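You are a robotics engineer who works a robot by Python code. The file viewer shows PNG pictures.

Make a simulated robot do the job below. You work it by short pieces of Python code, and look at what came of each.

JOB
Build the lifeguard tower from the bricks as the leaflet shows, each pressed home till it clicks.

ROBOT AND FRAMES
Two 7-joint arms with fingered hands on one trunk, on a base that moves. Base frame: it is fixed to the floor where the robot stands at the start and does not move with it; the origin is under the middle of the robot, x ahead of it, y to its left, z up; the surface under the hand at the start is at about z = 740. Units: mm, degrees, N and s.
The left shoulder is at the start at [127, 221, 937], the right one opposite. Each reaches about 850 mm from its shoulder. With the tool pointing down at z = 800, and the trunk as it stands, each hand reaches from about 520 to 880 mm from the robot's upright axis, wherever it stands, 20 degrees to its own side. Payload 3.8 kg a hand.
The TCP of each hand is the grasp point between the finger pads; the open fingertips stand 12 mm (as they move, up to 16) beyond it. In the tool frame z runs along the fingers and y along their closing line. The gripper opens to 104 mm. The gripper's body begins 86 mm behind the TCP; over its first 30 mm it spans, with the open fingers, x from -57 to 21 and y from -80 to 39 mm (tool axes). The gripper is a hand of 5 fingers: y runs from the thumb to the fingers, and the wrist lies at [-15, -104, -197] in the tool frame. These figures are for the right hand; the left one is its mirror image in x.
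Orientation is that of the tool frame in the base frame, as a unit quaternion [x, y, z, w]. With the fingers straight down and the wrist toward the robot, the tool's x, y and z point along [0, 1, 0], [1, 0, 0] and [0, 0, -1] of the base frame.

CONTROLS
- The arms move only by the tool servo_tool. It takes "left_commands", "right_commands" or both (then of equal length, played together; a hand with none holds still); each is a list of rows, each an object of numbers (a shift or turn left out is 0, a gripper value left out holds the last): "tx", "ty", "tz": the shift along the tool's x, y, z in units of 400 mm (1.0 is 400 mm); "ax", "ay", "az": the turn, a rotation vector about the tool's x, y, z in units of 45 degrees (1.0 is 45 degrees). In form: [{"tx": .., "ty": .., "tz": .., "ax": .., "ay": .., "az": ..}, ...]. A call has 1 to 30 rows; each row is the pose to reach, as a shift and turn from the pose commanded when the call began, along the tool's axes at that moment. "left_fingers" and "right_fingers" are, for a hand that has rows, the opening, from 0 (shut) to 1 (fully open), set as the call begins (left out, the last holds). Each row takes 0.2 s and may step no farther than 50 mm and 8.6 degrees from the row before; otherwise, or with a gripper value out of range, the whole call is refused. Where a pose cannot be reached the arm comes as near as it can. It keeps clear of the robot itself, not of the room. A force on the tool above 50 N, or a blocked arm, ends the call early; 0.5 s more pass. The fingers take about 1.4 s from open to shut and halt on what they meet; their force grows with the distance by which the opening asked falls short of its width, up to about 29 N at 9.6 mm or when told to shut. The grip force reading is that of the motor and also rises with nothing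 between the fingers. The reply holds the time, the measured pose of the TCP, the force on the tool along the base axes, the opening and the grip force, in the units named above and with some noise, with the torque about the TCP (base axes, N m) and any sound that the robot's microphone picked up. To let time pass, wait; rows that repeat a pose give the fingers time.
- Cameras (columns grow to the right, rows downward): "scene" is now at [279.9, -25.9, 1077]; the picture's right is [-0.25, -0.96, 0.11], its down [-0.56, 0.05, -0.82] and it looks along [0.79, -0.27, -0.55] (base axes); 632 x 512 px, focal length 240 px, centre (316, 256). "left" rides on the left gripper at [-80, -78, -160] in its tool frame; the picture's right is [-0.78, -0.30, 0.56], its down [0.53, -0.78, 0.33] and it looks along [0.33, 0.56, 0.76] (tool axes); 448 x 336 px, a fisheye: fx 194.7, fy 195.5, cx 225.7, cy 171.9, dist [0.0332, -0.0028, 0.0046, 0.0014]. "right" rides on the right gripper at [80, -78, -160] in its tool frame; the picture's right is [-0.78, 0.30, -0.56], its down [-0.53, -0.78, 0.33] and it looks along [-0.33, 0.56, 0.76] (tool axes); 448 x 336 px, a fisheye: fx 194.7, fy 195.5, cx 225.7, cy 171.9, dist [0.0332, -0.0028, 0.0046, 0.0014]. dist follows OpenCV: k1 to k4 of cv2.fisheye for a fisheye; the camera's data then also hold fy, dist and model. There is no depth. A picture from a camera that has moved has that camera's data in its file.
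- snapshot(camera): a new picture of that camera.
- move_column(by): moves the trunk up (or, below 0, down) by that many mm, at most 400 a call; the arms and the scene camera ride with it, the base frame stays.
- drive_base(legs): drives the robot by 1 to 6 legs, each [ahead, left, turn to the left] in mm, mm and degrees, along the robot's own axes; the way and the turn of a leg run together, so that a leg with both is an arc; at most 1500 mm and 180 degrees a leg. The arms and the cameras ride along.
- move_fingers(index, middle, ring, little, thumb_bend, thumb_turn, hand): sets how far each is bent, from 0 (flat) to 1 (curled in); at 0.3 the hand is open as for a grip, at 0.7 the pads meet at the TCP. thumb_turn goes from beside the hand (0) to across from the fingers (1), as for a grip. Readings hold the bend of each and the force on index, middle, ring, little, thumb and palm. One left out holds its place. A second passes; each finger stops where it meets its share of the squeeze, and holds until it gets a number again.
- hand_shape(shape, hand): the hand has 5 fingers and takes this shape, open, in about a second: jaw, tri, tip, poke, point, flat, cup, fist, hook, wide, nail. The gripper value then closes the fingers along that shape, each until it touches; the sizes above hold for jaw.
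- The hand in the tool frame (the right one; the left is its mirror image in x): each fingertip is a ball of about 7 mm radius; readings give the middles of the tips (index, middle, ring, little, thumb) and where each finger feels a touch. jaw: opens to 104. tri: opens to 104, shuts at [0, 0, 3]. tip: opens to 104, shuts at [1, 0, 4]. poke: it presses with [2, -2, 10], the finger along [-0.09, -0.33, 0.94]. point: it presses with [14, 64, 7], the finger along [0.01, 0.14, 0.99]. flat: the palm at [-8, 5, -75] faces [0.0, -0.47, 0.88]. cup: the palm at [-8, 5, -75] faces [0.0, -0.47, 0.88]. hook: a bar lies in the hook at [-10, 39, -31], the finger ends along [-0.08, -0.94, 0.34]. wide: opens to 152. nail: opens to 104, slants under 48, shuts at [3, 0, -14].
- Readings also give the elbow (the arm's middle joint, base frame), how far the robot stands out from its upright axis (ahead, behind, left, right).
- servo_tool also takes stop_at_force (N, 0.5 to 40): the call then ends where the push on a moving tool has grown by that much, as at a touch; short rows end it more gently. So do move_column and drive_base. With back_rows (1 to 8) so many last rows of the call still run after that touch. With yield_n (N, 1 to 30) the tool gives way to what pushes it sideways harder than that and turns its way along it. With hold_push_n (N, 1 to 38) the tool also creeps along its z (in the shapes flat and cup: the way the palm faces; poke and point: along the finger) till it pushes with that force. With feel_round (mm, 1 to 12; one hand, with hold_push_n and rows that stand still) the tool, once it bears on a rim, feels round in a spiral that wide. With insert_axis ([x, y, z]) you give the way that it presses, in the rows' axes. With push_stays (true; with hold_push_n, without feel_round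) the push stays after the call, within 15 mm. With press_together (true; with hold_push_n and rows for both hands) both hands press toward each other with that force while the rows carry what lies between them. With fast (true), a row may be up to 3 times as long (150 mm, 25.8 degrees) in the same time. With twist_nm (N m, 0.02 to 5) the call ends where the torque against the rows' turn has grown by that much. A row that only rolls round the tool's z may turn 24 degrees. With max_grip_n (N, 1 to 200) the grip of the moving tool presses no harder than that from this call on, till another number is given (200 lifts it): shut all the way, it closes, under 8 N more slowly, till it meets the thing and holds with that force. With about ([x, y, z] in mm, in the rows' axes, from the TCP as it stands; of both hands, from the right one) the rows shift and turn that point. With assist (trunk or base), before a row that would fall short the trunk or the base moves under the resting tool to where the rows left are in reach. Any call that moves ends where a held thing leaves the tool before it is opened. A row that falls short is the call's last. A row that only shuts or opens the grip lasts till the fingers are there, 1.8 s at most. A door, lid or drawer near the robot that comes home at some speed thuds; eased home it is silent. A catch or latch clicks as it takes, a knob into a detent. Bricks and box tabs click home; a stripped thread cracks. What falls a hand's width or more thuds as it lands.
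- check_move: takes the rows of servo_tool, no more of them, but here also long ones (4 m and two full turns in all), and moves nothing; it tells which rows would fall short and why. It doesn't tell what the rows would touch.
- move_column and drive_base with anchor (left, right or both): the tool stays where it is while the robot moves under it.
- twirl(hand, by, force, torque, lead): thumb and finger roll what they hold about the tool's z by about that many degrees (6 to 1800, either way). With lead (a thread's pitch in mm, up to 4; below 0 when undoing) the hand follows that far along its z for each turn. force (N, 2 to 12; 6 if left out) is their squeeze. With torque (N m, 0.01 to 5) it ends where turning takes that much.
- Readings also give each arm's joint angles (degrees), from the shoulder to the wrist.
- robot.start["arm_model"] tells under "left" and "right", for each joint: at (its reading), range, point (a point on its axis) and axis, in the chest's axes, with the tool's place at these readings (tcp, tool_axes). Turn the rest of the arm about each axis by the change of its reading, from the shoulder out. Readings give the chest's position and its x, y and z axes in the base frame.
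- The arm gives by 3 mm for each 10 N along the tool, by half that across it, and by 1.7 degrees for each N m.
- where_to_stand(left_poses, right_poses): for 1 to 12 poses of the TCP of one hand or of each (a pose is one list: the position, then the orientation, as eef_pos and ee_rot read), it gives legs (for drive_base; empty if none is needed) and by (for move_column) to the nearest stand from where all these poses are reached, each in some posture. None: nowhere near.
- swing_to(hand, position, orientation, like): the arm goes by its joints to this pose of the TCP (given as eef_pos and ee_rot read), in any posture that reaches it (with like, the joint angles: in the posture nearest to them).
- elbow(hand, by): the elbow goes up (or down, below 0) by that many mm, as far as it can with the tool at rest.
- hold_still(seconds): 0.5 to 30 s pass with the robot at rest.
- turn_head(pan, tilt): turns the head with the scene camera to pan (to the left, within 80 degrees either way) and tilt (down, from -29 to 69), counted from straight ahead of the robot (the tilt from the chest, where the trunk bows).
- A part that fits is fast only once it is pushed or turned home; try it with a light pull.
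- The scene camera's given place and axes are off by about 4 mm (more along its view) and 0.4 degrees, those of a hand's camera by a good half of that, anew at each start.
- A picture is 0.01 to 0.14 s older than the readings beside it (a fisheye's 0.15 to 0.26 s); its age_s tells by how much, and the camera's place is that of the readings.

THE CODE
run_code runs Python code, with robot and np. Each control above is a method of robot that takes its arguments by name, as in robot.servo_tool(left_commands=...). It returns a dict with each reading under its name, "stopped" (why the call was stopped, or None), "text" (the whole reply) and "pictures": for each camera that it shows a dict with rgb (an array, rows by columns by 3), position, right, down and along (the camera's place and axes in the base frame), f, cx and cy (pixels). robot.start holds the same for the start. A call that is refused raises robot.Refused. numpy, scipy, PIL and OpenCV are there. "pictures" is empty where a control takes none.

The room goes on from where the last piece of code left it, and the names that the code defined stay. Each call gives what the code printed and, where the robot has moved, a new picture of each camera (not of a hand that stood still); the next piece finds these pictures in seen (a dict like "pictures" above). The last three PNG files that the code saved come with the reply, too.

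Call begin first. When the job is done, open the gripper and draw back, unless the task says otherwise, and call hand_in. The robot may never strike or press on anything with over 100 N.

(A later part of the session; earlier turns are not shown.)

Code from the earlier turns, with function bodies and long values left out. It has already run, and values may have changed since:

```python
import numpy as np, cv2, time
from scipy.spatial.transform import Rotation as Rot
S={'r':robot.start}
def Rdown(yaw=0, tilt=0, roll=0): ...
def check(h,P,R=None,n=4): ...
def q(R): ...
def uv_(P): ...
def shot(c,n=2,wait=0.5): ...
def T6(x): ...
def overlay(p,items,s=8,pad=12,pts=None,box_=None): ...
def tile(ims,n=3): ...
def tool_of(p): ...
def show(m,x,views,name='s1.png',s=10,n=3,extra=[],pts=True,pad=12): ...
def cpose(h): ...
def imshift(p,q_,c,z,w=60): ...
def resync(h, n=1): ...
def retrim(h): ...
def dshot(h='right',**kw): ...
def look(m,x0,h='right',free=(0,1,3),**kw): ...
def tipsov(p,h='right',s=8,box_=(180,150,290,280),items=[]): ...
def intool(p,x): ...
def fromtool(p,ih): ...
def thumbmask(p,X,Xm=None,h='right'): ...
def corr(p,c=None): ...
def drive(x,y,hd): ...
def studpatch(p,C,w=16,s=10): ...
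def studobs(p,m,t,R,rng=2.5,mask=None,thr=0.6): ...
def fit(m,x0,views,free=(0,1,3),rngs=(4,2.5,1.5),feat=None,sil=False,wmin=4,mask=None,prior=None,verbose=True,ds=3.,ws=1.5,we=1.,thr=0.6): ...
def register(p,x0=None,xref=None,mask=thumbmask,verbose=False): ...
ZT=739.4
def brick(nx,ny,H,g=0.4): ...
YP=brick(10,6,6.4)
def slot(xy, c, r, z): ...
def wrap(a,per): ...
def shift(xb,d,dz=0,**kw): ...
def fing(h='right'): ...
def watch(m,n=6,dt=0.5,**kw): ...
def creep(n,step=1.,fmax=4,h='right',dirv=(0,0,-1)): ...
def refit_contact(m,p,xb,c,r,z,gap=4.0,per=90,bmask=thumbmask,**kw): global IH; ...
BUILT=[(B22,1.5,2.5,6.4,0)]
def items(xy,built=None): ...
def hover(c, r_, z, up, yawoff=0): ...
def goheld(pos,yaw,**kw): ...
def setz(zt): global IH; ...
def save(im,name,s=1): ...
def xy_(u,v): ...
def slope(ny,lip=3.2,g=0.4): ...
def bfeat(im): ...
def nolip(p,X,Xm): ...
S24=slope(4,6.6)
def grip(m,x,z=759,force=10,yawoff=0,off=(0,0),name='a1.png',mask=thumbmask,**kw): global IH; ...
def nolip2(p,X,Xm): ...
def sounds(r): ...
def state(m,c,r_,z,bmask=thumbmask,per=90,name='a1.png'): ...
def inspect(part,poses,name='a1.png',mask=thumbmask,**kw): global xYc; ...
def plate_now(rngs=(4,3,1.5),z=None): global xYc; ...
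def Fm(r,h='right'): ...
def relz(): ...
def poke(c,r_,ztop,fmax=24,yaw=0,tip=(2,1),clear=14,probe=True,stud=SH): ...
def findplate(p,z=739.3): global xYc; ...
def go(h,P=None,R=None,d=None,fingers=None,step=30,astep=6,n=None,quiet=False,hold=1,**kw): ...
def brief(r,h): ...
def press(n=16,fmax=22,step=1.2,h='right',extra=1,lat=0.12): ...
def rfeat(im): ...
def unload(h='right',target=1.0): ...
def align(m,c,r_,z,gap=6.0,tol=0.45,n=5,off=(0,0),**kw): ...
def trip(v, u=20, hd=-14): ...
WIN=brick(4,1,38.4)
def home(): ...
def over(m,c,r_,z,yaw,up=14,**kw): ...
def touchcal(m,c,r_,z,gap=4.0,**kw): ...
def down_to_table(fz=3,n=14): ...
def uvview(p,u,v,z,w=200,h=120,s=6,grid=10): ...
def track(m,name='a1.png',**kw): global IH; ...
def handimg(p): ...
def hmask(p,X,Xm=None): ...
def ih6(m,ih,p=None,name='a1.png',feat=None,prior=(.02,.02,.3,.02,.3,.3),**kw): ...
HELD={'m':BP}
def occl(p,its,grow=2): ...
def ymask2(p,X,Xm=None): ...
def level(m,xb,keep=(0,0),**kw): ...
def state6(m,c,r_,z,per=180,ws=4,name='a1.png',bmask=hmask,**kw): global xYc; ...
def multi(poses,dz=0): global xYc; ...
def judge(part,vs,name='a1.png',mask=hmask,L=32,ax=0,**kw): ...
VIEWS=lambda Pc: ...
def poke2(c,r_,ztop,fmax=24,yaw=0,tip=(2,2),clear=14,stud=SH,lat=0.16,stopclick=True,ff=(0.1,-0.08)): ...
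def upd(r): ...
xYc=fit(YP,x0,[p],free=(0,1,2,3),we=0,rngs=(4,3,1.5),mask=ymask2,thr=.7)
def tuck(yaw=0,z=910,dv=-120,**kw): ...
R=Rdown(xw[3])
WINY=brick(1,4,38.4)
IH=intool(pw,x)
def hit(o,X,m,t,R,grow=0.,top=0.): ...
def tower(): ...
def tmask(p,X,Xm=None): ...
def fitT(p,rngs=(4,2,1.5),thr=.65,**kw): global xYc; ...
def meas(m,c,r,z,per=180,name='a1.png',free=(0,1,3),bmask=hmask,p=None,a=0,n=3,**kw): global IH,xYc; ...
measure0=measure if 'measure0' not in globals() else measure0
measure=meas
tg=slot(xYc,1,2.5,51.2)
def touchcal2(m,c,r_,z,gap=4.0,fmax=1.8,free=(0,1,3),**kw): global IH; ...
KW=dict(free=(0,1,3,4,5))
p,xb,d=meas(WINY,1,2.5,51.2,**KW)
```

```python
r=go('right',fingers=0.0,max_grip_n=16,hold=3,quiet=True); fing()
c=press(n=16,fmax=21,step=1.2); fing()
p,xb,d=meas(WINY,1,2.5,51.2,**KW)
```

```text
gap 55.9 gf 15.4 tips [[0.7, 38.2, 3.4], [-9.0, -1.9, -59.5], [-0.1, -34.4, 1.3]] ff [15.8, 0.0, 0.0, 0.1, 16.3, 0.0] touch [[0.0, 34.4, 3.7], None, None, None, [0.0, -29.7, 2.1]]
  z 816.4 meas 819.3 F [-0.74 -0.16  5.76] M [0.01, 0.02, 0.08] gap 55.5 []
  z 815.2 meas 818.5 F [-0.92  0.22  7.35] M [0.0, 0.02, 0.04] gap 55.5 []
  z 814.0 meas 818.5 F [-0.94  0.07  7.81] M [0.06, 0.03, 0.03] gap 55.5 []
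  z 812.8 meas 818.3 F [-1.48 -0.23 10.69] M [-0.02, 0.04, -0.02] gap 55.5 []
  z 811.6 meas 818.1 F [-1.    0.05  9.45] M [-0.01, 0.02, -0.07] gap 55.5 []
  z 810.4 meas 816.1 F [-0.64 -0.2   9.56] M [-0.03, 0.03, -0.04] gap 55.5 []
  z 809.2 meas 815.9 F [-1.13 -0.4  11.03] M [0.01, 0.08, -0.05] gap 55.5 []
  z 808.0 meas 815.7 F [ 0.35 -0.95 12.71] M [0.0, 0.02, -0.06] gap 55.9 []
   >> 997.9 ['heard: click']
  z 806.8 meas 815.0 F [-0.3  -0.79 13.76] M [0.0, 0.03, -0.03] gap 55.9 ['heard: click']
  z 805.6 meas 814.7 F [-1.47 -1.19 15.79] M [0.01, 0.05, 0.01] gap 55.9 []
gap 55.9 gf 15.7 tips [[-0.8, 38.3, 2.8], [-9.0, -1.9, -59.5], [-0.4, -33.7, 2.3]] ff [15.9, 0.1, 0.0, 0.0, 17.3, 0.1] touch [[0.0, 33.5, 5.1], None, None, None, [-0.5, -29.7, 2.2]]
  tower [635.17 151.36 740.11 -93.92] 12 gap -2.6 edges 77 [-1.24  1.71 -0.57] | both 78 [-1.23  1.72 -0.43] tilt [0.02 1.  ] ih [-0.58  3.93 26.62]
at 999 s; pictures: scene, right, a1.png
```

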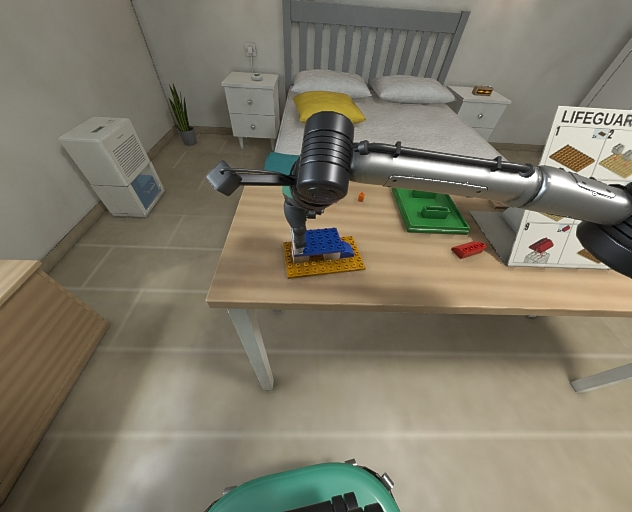

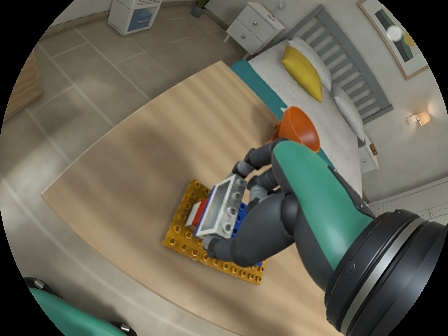

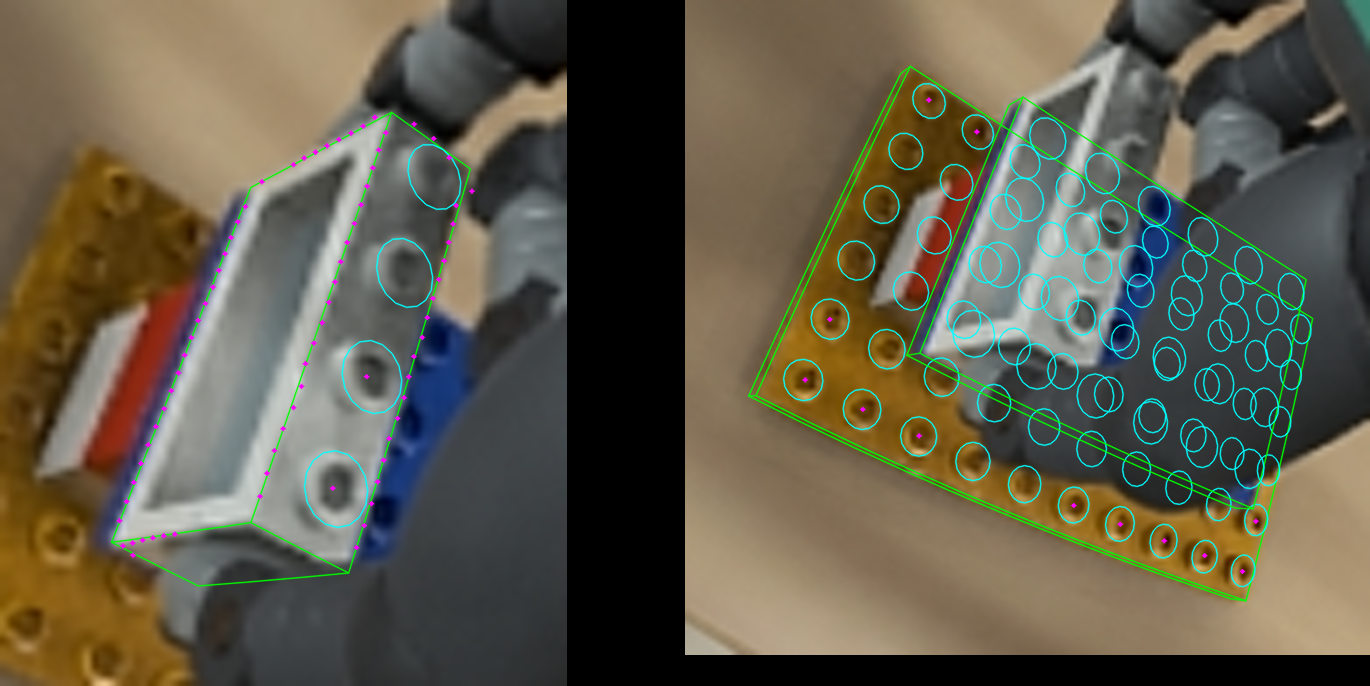

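```python
unload(target=0.5)
r=go('right',fingers=0.66,max_grip_n=9,hold=4,quiet=True); r=go('right',fingers=0.82,hold=3,quiet=True); fing()
r=go('right',d=[0,0,45],step=10,quiet=True); HELD['m']=None
partW1=(WINY,1,2.5,51.2,0); BUILT.append(partW1)
def multi(poses,dz=0):
    global xYc
    vs=[];ref=None
    for P,R in poses:
        r=go('right',P,R,quiet=True); pp=dshot(n=3); ns=fitT(pp,rngs=(5,3,2,1.5)); xx=xYc.copy(); print('  tower',xx[:4],ns)
        if ref is None: ref=xx
        o=dict(pp);o['position']=pp['position']-(xx[:3]-ref[:3]); vs.append(o)
    xYc=ref; return vs
def vmask(part):
    def f(p,X,Xm=None):
        o=np.array(p['position']); ok=hmask(p,X)
        for (m,t,R),b in zip(items(xYc)[1:],BUILT):
            if b[1:]!=part[1:]: ok&=~hit(o,X,m,t,R,grow=-0.3,top=-0.3)
        return ok
    return f
Pc=slot(xYc,1,2.5,89.6)[:3]
vs=multi(VIEWS(Pc-[0,0,10])); x=judge(partW1,vs,mask=vmask(partW1),ax=1)
```

```text
unloaded [-0.45 -0.09  0.61] []
gap 82.5 gf 0.0 tips [[0.3, 48.9, 4.0], [-8.4, -3.8, -46.5], [0.8, -49.8, 3.2]] ff [0.0, 0.0, 0.0, 0.1, 0.0, 0.0] touch None
  tower [635.38 153.09 737.97 -93.98] 19
  tower [636.1  153.73 739.16 -94.03] 30
  tower [635.12 153.17 739.35 -94.1 ] 42
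   studs off [ 0.29 -0.21  0.05  0.01] [0.04 0.13] 11 end gaps [0.0, 0.1]
   edges off [0.06 0.19 0.81 0.38] [-0.46  0.83] 222 end gaps [1.1, 0.5]
   all off [0.17 0.12 0.39 0.29] [-0.1   0.65] 231 end gaps [0.4, 0.3]
at 1012 s; pictures: scene, right, a1.png
```

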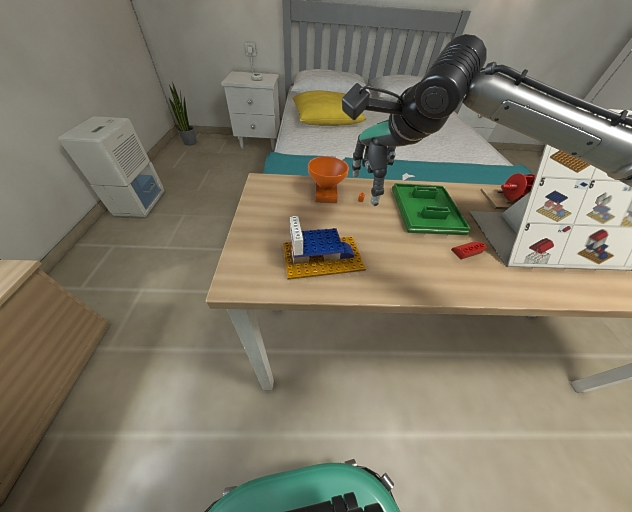

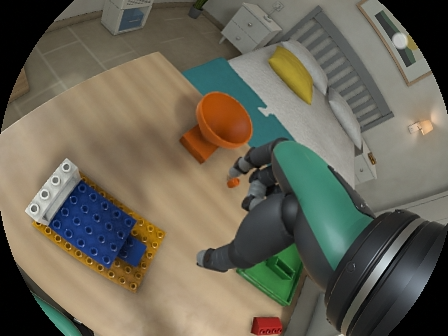

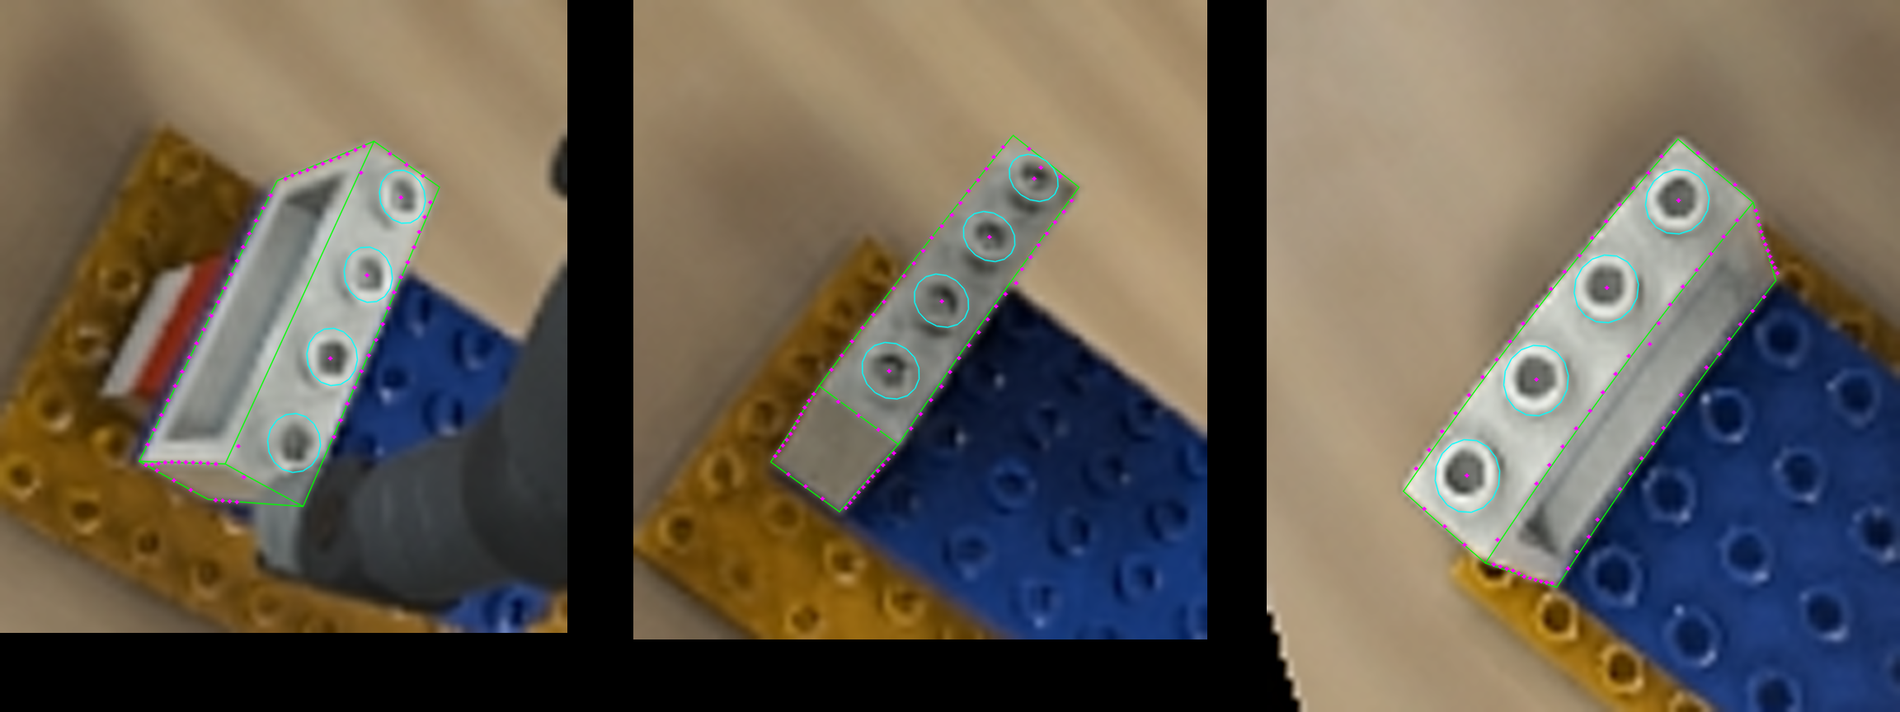

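```python
r=tuck(quiet=True); r=trip(-570); r=drive(*xy_(110,-570),-14)
xw=np.array([637,-850,ZT,-90,0,0.]); R=Rdown(-90)
print(check('right',[637,-850,830],R)); print(check('right',[637,-850,765],R))
```

```text
Traceback (most recent call last):
  File "code118", line 1, in <module>
    r=tuck(quiet=True); r=trip(-570); r=drive(*xy_(110,-570),-14)
  File "code106", line 5, in tuck
    if P[2]<z-1: go('right',np.r_[P[:2],z],quiet=True,**kw)
                 ~~^^^^^^^^^^^^^^^^^^^^^^^^^^^^^^^^^^^^^^^^
TypeError: go() got multiple values for keyword argument 'quiet'
at 1012 s; pictures: none, as the robot has not moved
```

```python
r=tuck(); r=trip(-570); r=drive(*xy_(110,-570),-14)
xw=np.array([637,-850,ZT,-90,0,0.]); R=Rdown(-90)
print(check('right',[637,-850,830],R)); print(check('right',[637,-850,765],R))
```

```text
t=1014.7 right P [558.4 147.5 909.3] yaw -5.3 z [ 0.  0. -1.] F [0.7, -0.2, -0.3] gap 82.5 gf 0.0 | stop: None []
drive None [98.2, 304.9, -14.3] ['stops so far: 1']
drive None [-101.8, -557.9, -12.6] ['stops so far: 1']
drive None [-28.2, -575.3, -13.6] ['stops so far: 1']
every row is in reach
right fingertips at the last pose, as now bent (base frame): [[638.0, -898.0, 827.0], [629.0, -845.0, 878.0], [613.0, -842.0, 886.0], [602.0, -840.0, 893.0], [638.0, -799.0, 828.0]]
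every row is in reach
right fingertips at the last pose, as now bent (base frame): [[638.0, -898.0, 762.0], [629.0, -845.0, 813.0], [613.0, -842.0, 821.0], [602.0, -840.0, 828.0], [638.0, -799.0, 763.0]]
at 1024 s; pictures: scene, right, left
```

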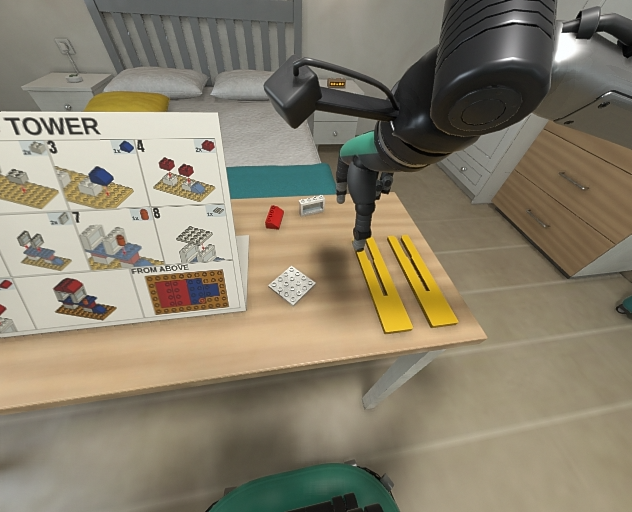

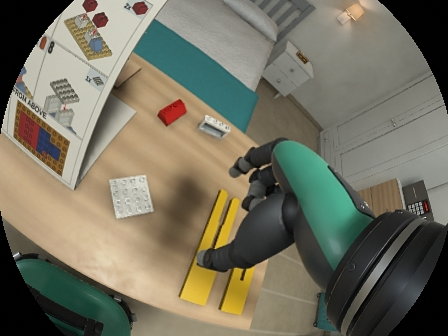

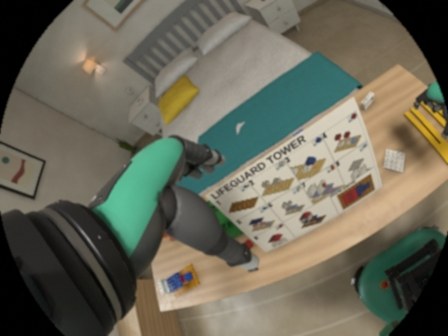

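```python
r=go('right',[560,-860,880],Rdown(20),quiet=True)
pa=dshot(n=3); xw=fit(WIN,xw,[pa],mask=hmask,thr=.45,rngs=(6,4,2,1.5)); show(WIN,xw,[pa],'a1.png',s=9,pad=25,n=1)
for yaw in (70,80,xw[3]+180):
    print(yaw,check('right',[637,-850,830],Rdown(yaw)).split('\nright fingertips')[0]); print(check('right',[637,-850,765],Rdown(yaw)).split('\nright fingertips')[0])
```

```text
fit [ 635.57 -850.31  739.4   -89.93    0.      0.  ] edges 82 studs 3 med 0.19
70 every row is in reach
every row is in reach
80 right hand would fall short: row 4 (row 4: the arm is stretched; short by 7.0 mm and 4.0 degrees; the last pose is in reach with the trunk moved by -50.0 mm; with assist the robot looks for a place from which the rows are in reach)
right hand would fall short: row 4 (row 4: the arm is stretched; short by 11.0 mm and 5.0 degrees; the last pose is in reach with the trunk moved by -50.0 mm; with assist the robot looks for a place from which the rows are in reach)
90.07397938931193 right hand would fall short: row 4 (row 4: the arm is stretched; short by 16.0 mm and 11.0 degrees; the last pose is in reach with the trunk moved by -100.0 mm; with assist the robot looks for a place from which the rows are in reach)
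right hand would fall short: row 4 (row 4: the arm is stretched; short by 22.0 mm and 11.0 degrees; the last pose is in reach with the trunk moved by -100.0 mm; with assist the robot looks for a place from which the rows are in reach)
at 1026 s; pictures: scene, right, a1.png
```

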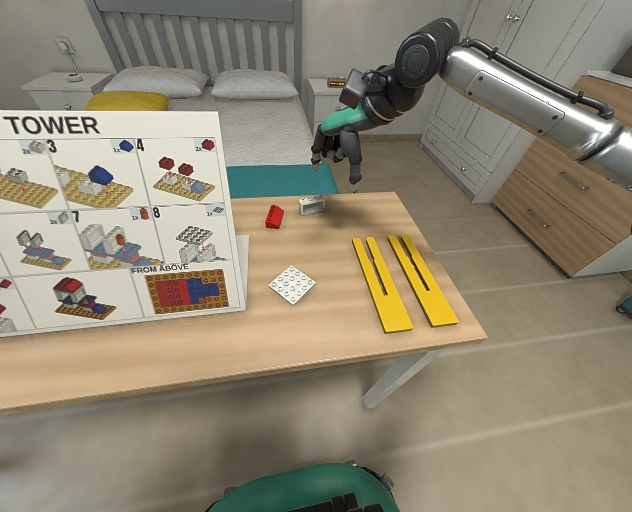

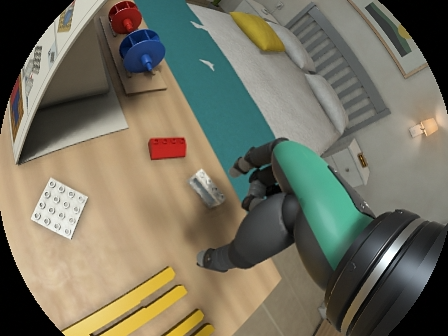

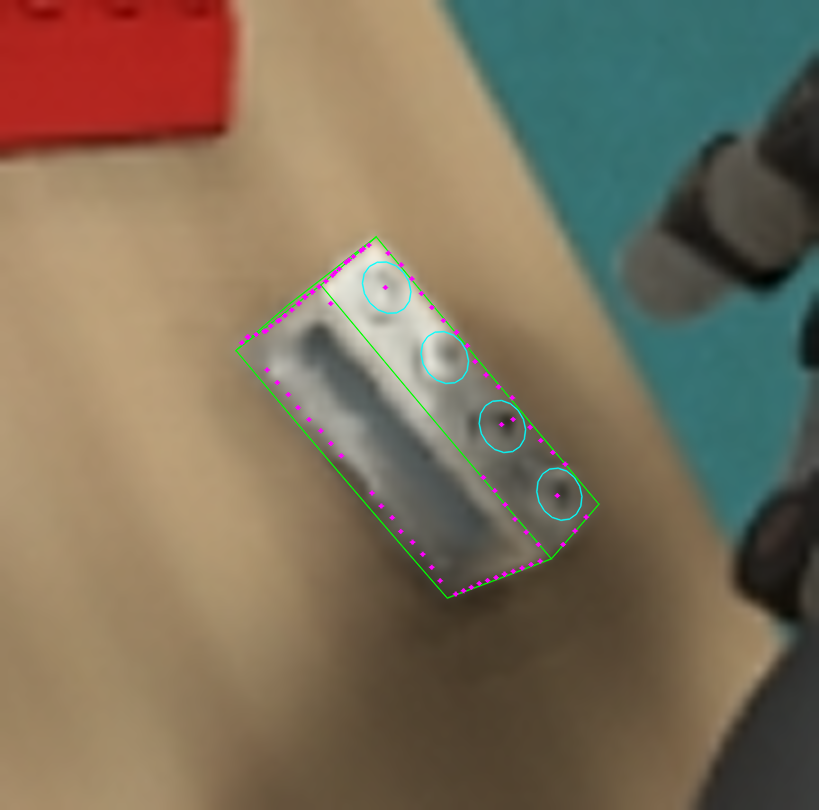

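```python
r=go('right',[480,-840,900],Rdown(20),quiet=True)
r=drive(*xy_(135,-680),-8); print(S['r']['stands out'])
for z in (850,765): print(check('right',[636,-850,z],Rdown(90)).split('\nright fingertips')[0])
```

```text
drive None [-35.5, -693.7, -8.6] ['stops so far: 1']
[612.0, 345.0, 533.0, 524.0]
every row is in reach
every row is in reach
at 1029 s; pictures: scene, right, left
```

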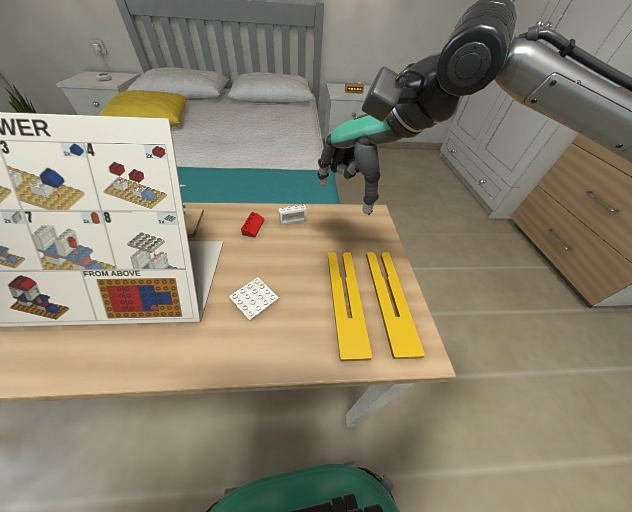

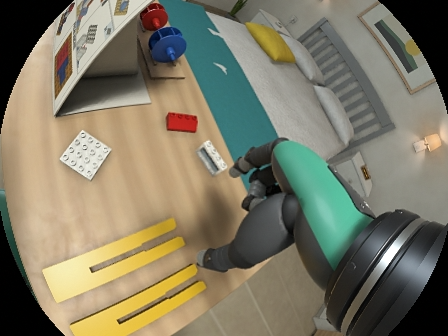

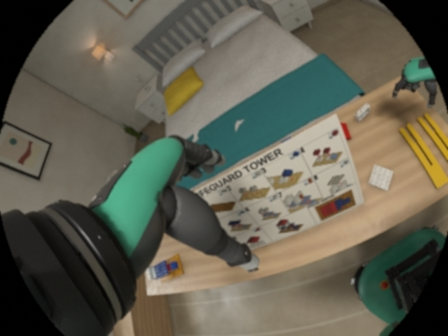

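```python
xw[3]=90.07; R=Rdown(xw[3])
r=go('right',np.r_[xw[:2],860],R,fingers=0.78); r=go('right',np.r_[xw[:2],830],R,step=10,quiet=True); r=go('right',np.r_[xw[:2],803],R,step=10,quiet=True); print(retrim('right'))
pp,xw=look(WIN,xw,mask=hmask,thr=.45,rngs=(4,3,2,1.5))
xs=np.array([634,-757,ZT,-118.7,0,0]); save(tipsov(pp,items=[(WIN,*T6(xw)),(S24,*T6(xs))],box_=(150,110,300,280),s=6),'a1.png')
```

```text
t=1032.2 right P [ 634.4 -850.9  860.7] yaw 90.1 z [ 0.  0. -1.] F [0.5, 0.4, 0.6] gap 79.6 gf 0.1 | stop: None []
[-0.54 -0.56  0.02]
fit [ 637.2  -850.48  739.4    90.38    0.      0.  ] edges 85 studs 4 med 0.17
at 1035 s; pictures: scene, right, a1.png
```

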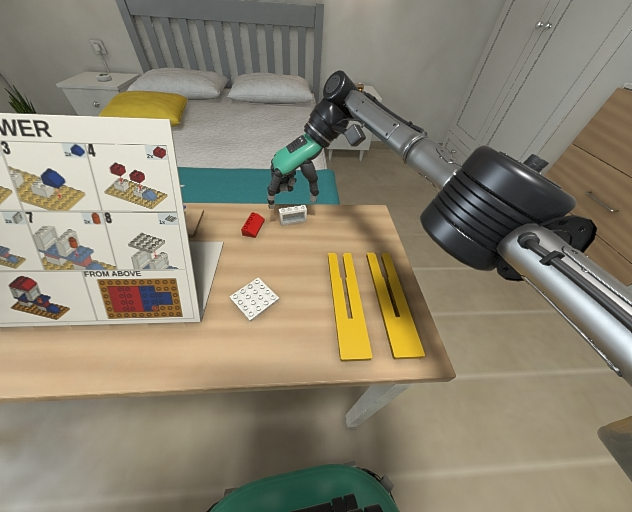

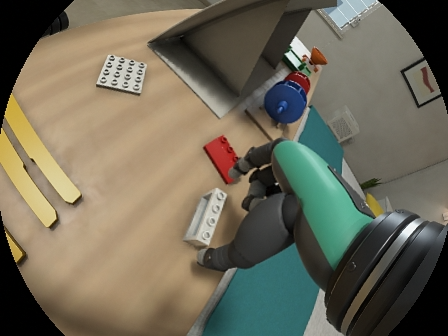

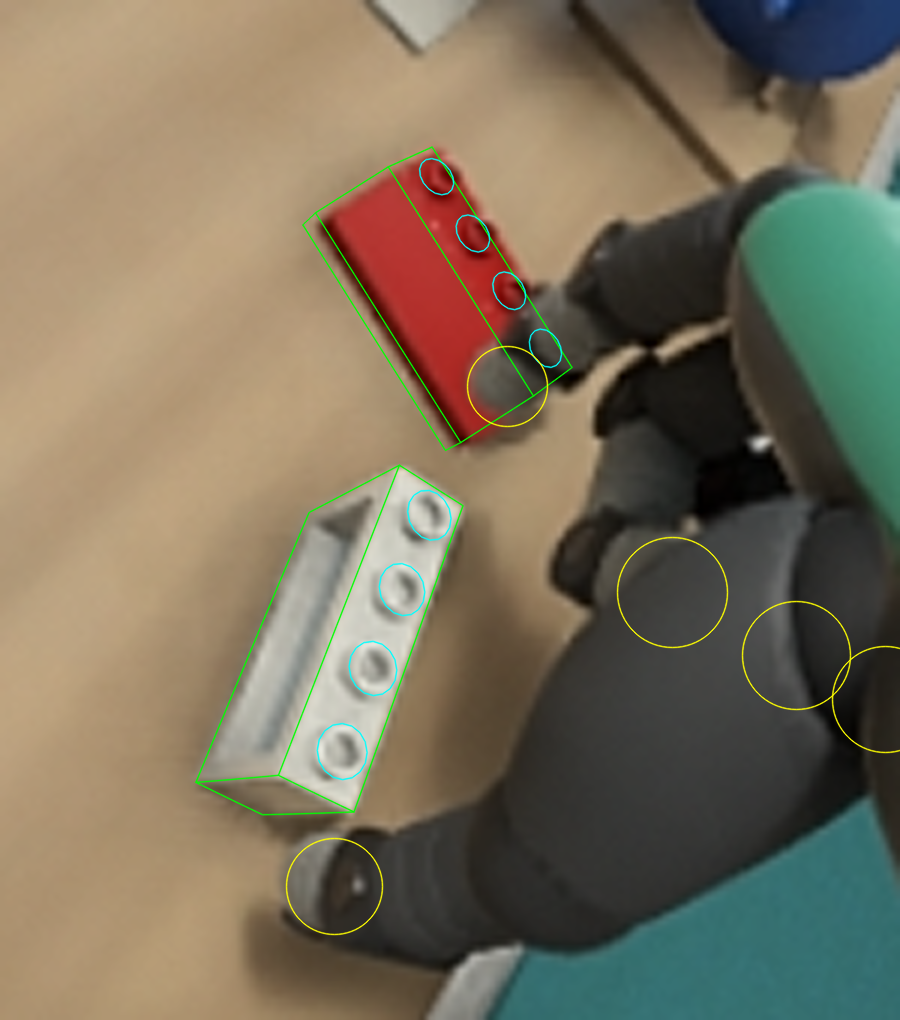

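```python
x2=grip(WIN,xw,z=ZT+28,force=9,mask=hmask)
r=go('right',d=[0,0,25],step=8,quiet=True); fing()
r=go('right',d=[0,0,110],step=20,quiet=True)
r=tuck(step=25,astep=5); fing()
pw=shot('right',n=4); 
x=fit(WIN,fromtool(pw,IH),[pw],free=(0,1,3,4,5),mask=hmask,thr=.45,rngs=(3,2,1.5)); print(intool(pw,x)[0]); show(WIN,x,[pw],'a2.png',s=9,pad=20,n=1)
```

```text
F [0.6, 0.1, 1.0] [0.0, 0.0, 0.0, 0.0, 0.1, 0.1]
fit [ 637.31 -851.46  739.4    90.89    0.      0.  ] edges 55 studs 0 med 0.22
gap 58.6 gf 8.8 tips [[0.1, 37.4, 4.3], [-9.2, -2.5, -58.3], [0.6, -37.6, 3.3]] ff [8.4, 0.0, 0.0, 0.0, 8.3, 0.1] touch [[0.4, 31.8, 4.7], None, None, None, [-0.8, -31.1, 3.3]]
fit [ 636.84 -850.63  739.4    89.92    0.      0.  ] edges 52 studs 4 med 0.11
in hand [ 0.47  0.93 28.  ] dn [ 0.27 -1.12 -0.95] [ 2.01  0.54 -2.01]
fit [ 640.6  -848.07  735.98   90.93   -3.     -0.91] edges 63 studs 4 med 0.11
free [-3.32  3.44 31.41]
gap 58.6 gf 8.9 tips [[0.1, 37.4, 4.3], [-9.5, -2.7, -58.8], [0.6, -37.6, 3.3]] ff [8.3, 0.0, 0.0, 0.0, 8.3, 0.0] touch [[-0.2, 31.8, 4.0], None, None, None, [-0.2, -31.6, 3.2]]
   >> 1043.6 ['right hand out of reach, approached as far as the arm can: row 3 (row 3: the arm is stretched; short by 18.0 mm and 0.0 degrees)']
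t=1043.6 right P [ 637.2 -851.9  829.7] yaw 90.8 z [ 0. -0. -1.] F [0.5, -0.9, -0.2] gap 58.6 gf 9.2 | stop: None ['right hand out of reach, approached as far as the arm can: row 3 (row 3: the arm is stretched; short by 18.0 mm and 0.0 degrees)']
   >> 1044.8 ['right hand out of reach, approached as far as the arm can: row 3 (row 3: the arm is stretched; short by 11.0 mm and 0.0 degrees)']
t=1044.8 right P [ 633.1 -851.   879.1] yaw 90.8 z [ 0. -0. -1.] F [0.9, 0.0, -0.2] gap 58.6 gf 8.7 | stop: None ['right hand out of reach, approached as far as the arm can: row 3 (row 3: the arm is stretched; short by 11.0 mm and 0.0 degrees)']
t=1049.5 right P [ 426.7 -884.2  911.6] yaw -8.8 z [-0. -0. -1.] F [0.7, -0.2, -0.4] gap 58.4 gf 8.2 | stop: None []
gap 58.4 gf 8.2 tips [[0.1, 37.4, 4.3], [-9.5, -2.7, -58.8], [0.6, -37.6, 3.3]] ff [8.3, 0.0, 0.0, 0.1, 8.2, 0.1] touch [[0.6, 31.9, 3.7], None, None, None, [-0.6, -30.3, 3.0]]
fit [ 423.32 -882.67  883.53  -12.9     0.08    8.11] edges 73 studs 0 med 0.19
[ 0.33 -3.54 28.01]
at 1050 s; pictures: scene, right, a1.png, a2.png
```

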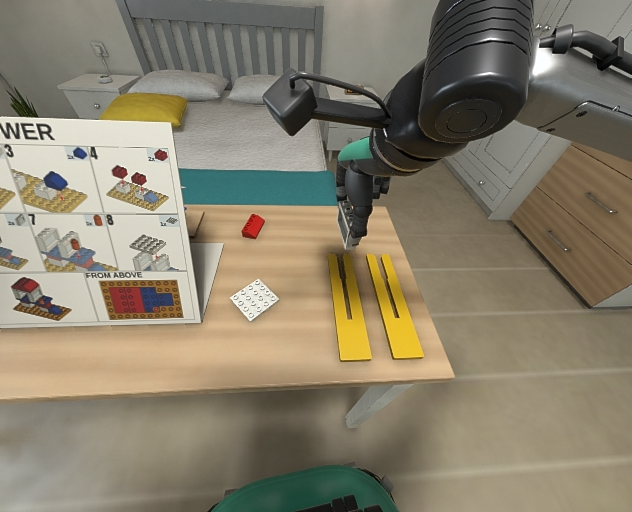

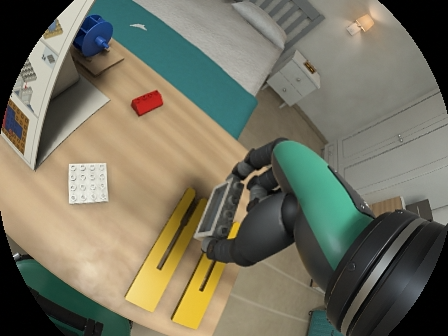

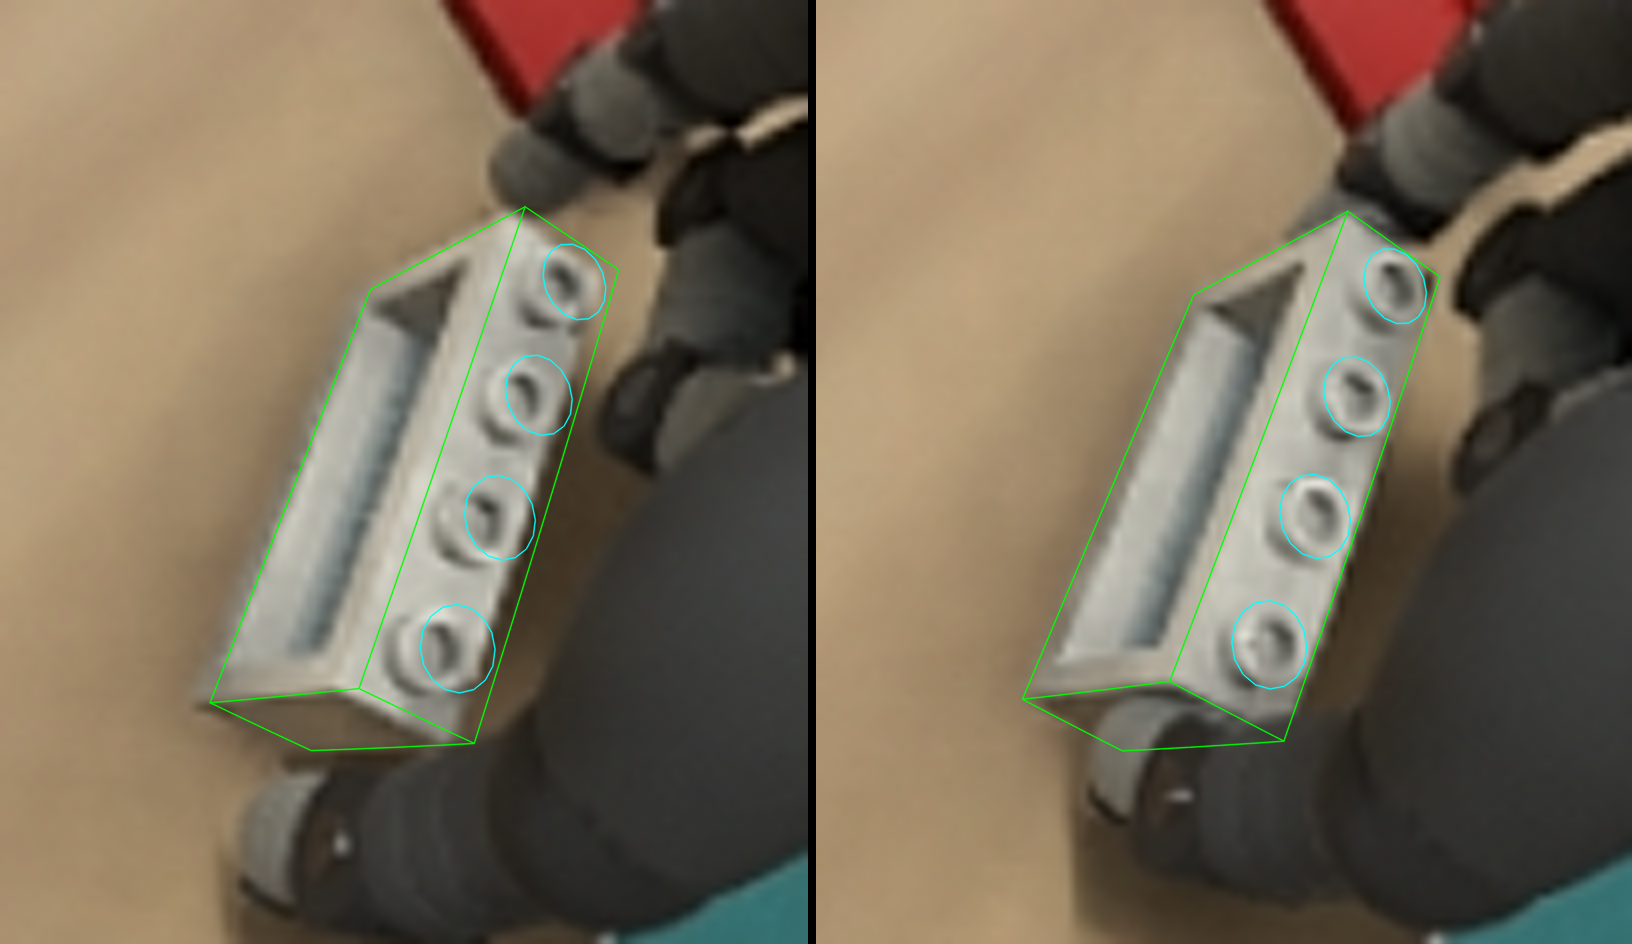

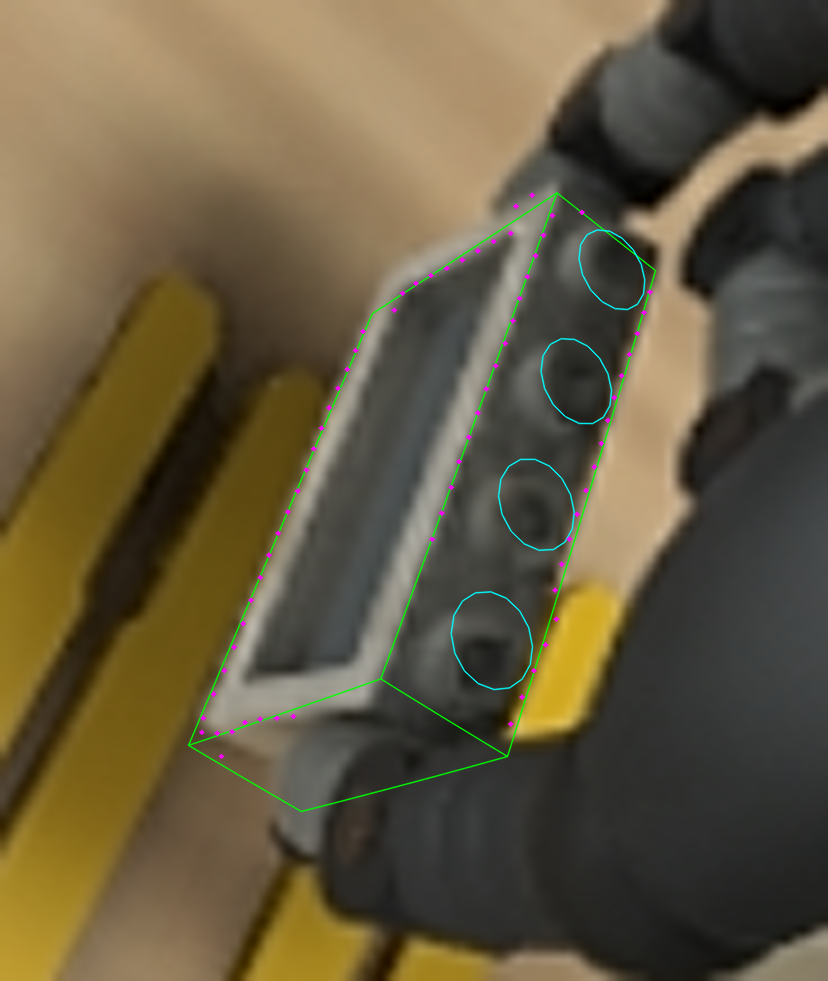

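```python
x=fit(WIN,fromtool(pw,IH),[pw],mask=hmask,thr=.45,rngs=(1.5,1.5,1.2)); print(intool(pw,x)[0]); show(WIN,x,[pw],'a2.png',s=9,pad=20,n=1)
t,Rw=T6(x); Pt,Rt=tool_of(pw); IH=(Rt.T@(t-Pt),Rt.T@Rw@Rot.from_euler('z',-90,degrees=True).as_matrix()); print(IH); HELD['m']=WINY
X,Y,H=S['r']['robot x, y, heading']; u0,v0=uv_([X,Y]); drive(*xy_(60,v0+20),-14)
r=home(); fing(); print(S['r']['robot x, y, heading'])
tg=slot(xYc,4,2.5,51.2); print(tg)
r=goheld([tg[0],tg[1],ZT+51.2+90],tg[3],step=20); r=goheld([tg[0],tg[1],ZT+51.2+50],tg[3],step=12)
p=shot('right'); print(fitT(p,rngs=(5,3,2)),xYc); save(overlay(p,items(xYc)[-2:]+[(WINY,*T6(fromtool(p,IH)))],s=6,pad=25,pts=fit.D[0][2]),'a1.png')
```

```text
fit [ 427.51 -883.49  883.53   -9.24   -0.18    0.02] edges 67 studs 0 med 0.20
[ 0.16  0.72 28.  ]
(array([ 0.16,  0.72, 28.  ]), array([[-1.  , -0.01, -0.  ],
       [-0.01,  1.  , -0.  ],
       [ 0.  , -0.  , -1.  ]]))
drive None [-104.2, -662.0, -13.4] ['stops so far: 1']
drive None [-144.5, -649.7, -13.5] ['stops so far: 1']
hand u [ 503.37 -782.06] 910.3985872869962
drive None [103.3, 326.8, -14.4] ['stops so far: 1']
drive None [83.9, 310.0, -4.9] ['stops so far: 1']
gap 58.4 gf 8.7 tips [[0.1, 37.4, 4.3], [-9.5, -2.7, -58.8], [0.6, -37.6, 3.3]] ff [8.3, 0.0, 0.1, 0.1, 8.2, 0.1] touch [[0.1, 32.4, 5.0], None, None, None, [-0.3, -30.8, 3.0]]
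[83.9, 310.0, -4.9]
[635.93 161.07 789.17 -93.98]
t=1062.3 right P [636.2 160.8 911.9] yaw -3.5 z [-0. -0. -1.] F [0.8, -0.2, -0.1] gap 58.4 gf 8.5 | stop: None []
t=1063.6 right P [634.8 157.8 869.1] yaw -3.5 z [-0. -0. -1.] F [-0.1, 0.2, 0.6] gap 58.4 gf 9.2 | stop: None []
21 [634.39 151.78 740.73 -93.96   0.     0.  ]
at 1064 s; pictures: scene, right, left, a2.png, a1.png
```

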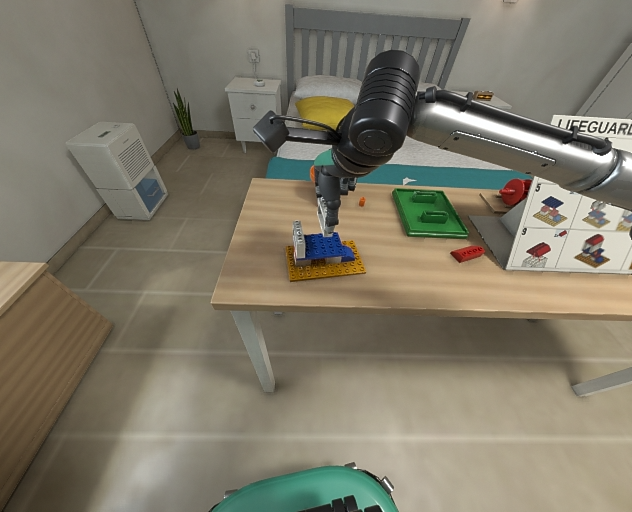

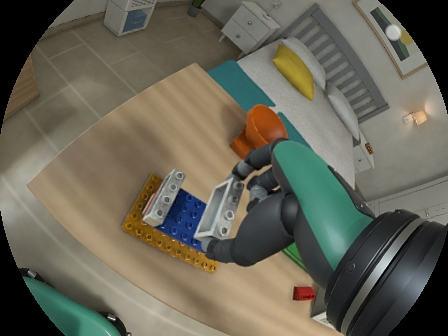

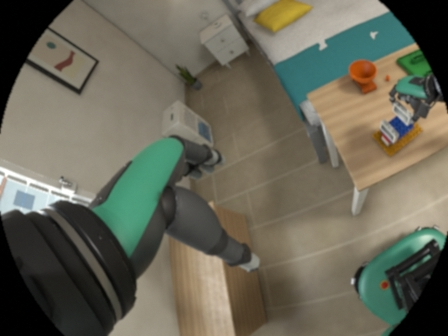

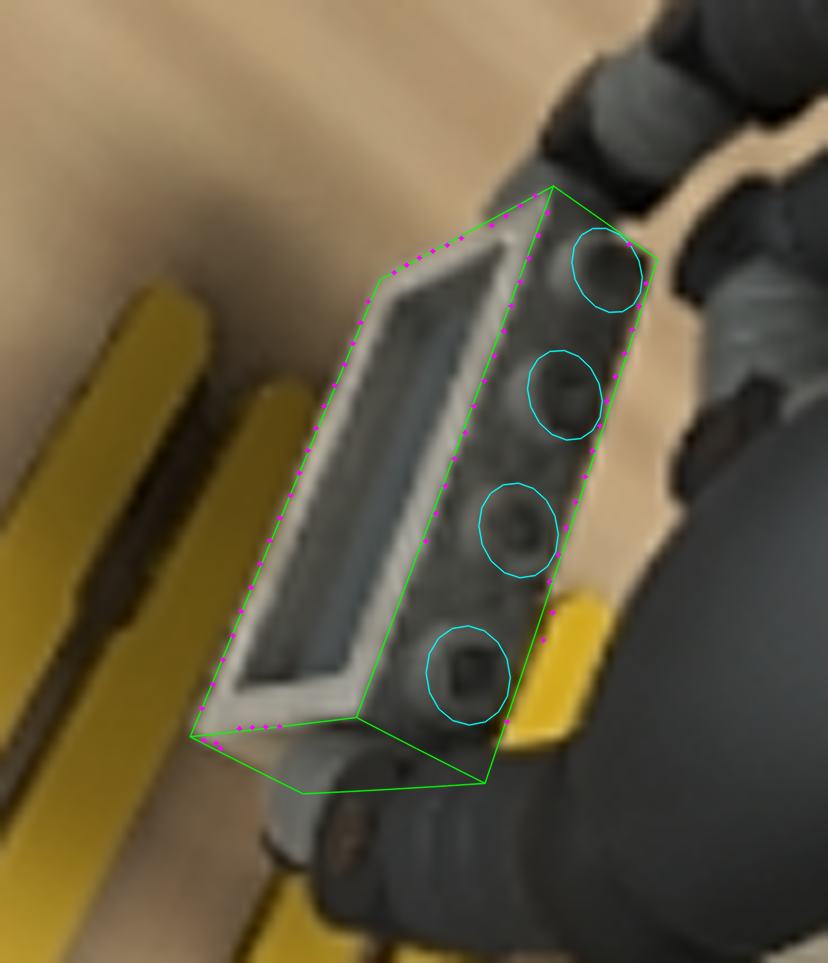

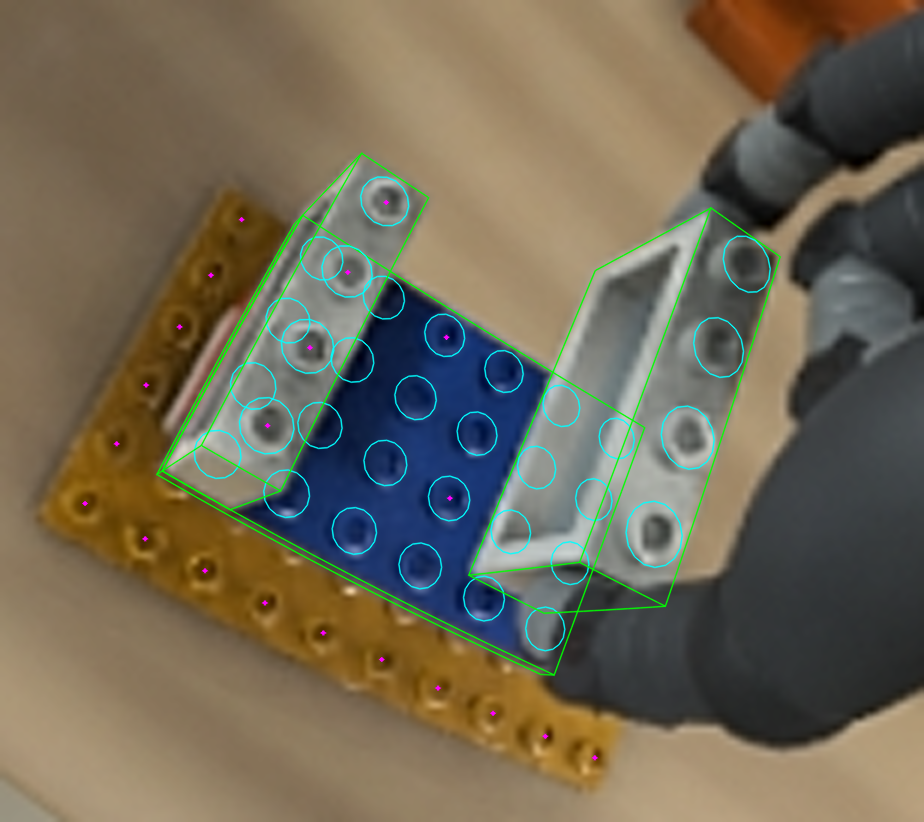

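```python
tg=slot(xYc,4,2.5,51.2)
r=goheld([tg[0]+3.5,tg[1],ZT+51.2+14],tg[3],step=8); print(retrim('right'))
p,xb,d=meas(WINY,4,2.5,51.2)
shift(xb,d+[3.5,0,0,0],dz=0,quiet=True,step=8)
touchcal2(WINY,4,2.5,51.2,**KW); fing()
p,xb,d=align(WINY,4,2.5,51.2,gap=6,tol=0.5,**KW)
```

```text
t=1065.5 right P [638.4 158.2 830.5] yaw -3.6 z [-0. -0. -1.] F [0.9, 0.0, -0.7] gap 58.4 gf 8.8 | stop: None []
[ 0.2  -0.96  0.34]
  tower [635.12 151.7  739.25 -94.14] 17 gap 13.1 studs 2 [-3.87  0.25 -0.53] | edges 67 [-3.87  0.77  0.22] | both 68 [-3.83  0.73  0.3 ] tilt [ 0.13 -0.1 ] ih [ 0.16  0.68 28.  ]
  tower [633.89 152.18 738.97 -93.93] 18 gap 14.3 edges 68 [-2.95  0.49  0.08] | both 70 [-3.09  0.53  0.11] tilt [-0.67 -0.04] ih [ 0.26  0.16 28.  ]
  z 824.4 meas 826.2 F [-0.14  0.29  0.54] M [-0.01, -0.03, 0.01] gap 58.4 []
  z 823.6 meas 822.2 F [ 0.07 -0.03  0.6 ] M [-0.01, 0.0, -0.03] gap 58.4 []
  z 822.8 meas 822.2 F [-0.28 -0.13  0.48] M [0.0, 0.04, 0.0] gap 58.4 []
  z 822.0 meas 821.8 F [-0.35 -0.05  2.68] M [0.0, 0.1, 0.0] gap 58.5 []
  tower [633.39 151.91 740.29 -93.92] 18 gap 4.5 edges 72 [0.01 0.25 2.46] | both 69 [0.18 0.27 2.25] tilt [-5.3  -0.01] ih [ 0.12 -3.53 28.01]
  tower [633.39 151.91 740.28 -93.92] 18 gap 4.0 edges 68 [ 0.53  0.45 -0.05] | both 69 [-0.18  0.5   2.16] tilt [-5.15  0.15] ih [-0.08 -3.16 28.54]
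gap 58.4 gf 8.5 tips [[0.1, 37.4, 4.3], [-9.5, -2.7, -58.8], [0.6, -37.6, 3.3]] ff [8.4, 0.0, 0.0, 0.0, 8.4, 0.1] touch [[0.1, 32.6, 3.6], None, None, None, [0.4, -30.6, 3.7]]
  tower [634.65 150.25 740.48 -94.02] 18 gap 7.8 edges 67 [1.74 1.09 0.26] | both 72 [1.38 1.03 2.37] tilt [-5.3   0.12] ih [ 0.16 -3.66 28.54]
  tower [634.62 151.22 739.35 -94.  ] 20 gap 5.7 edges 69 [-0.44 -0.73 -0.7 ] | both 72 [-0.85 -0.68  0.21] tilt [-4.92 -0.07] ih [ 0.03 -3.31 28.54]
  tower [635.   151.91 739.6  -94.05] 17 gap 6.7 edges 65 [-0.03 -0.16 -2.32] | both 71 [-1.07 -0.12 -0.39] tilt [-4.72 -0.01] ih [ 0.03 -3.1  28.54]
  tower [633.83 151.9  739.04 -93.99] 19 gap 5.8 edges 69 [1.48 0.64 0.04] | both 70 [1.36 0.66 0.2 ] tilt [-4.83  0.03] ih [ 0.11 -3.18 28.54]
  tower [635.51 151.1  739.96 -94.03] 20 gap 6.0 edges 70 [-0.49 -0.33  0.13] | both 70 [-0.83 -0.28  0.26] tilt [-4.95 -0.08] ih [ 0.03 -3.23 28.54]
at 1081 s; pictures: scene, right, a1.png
```

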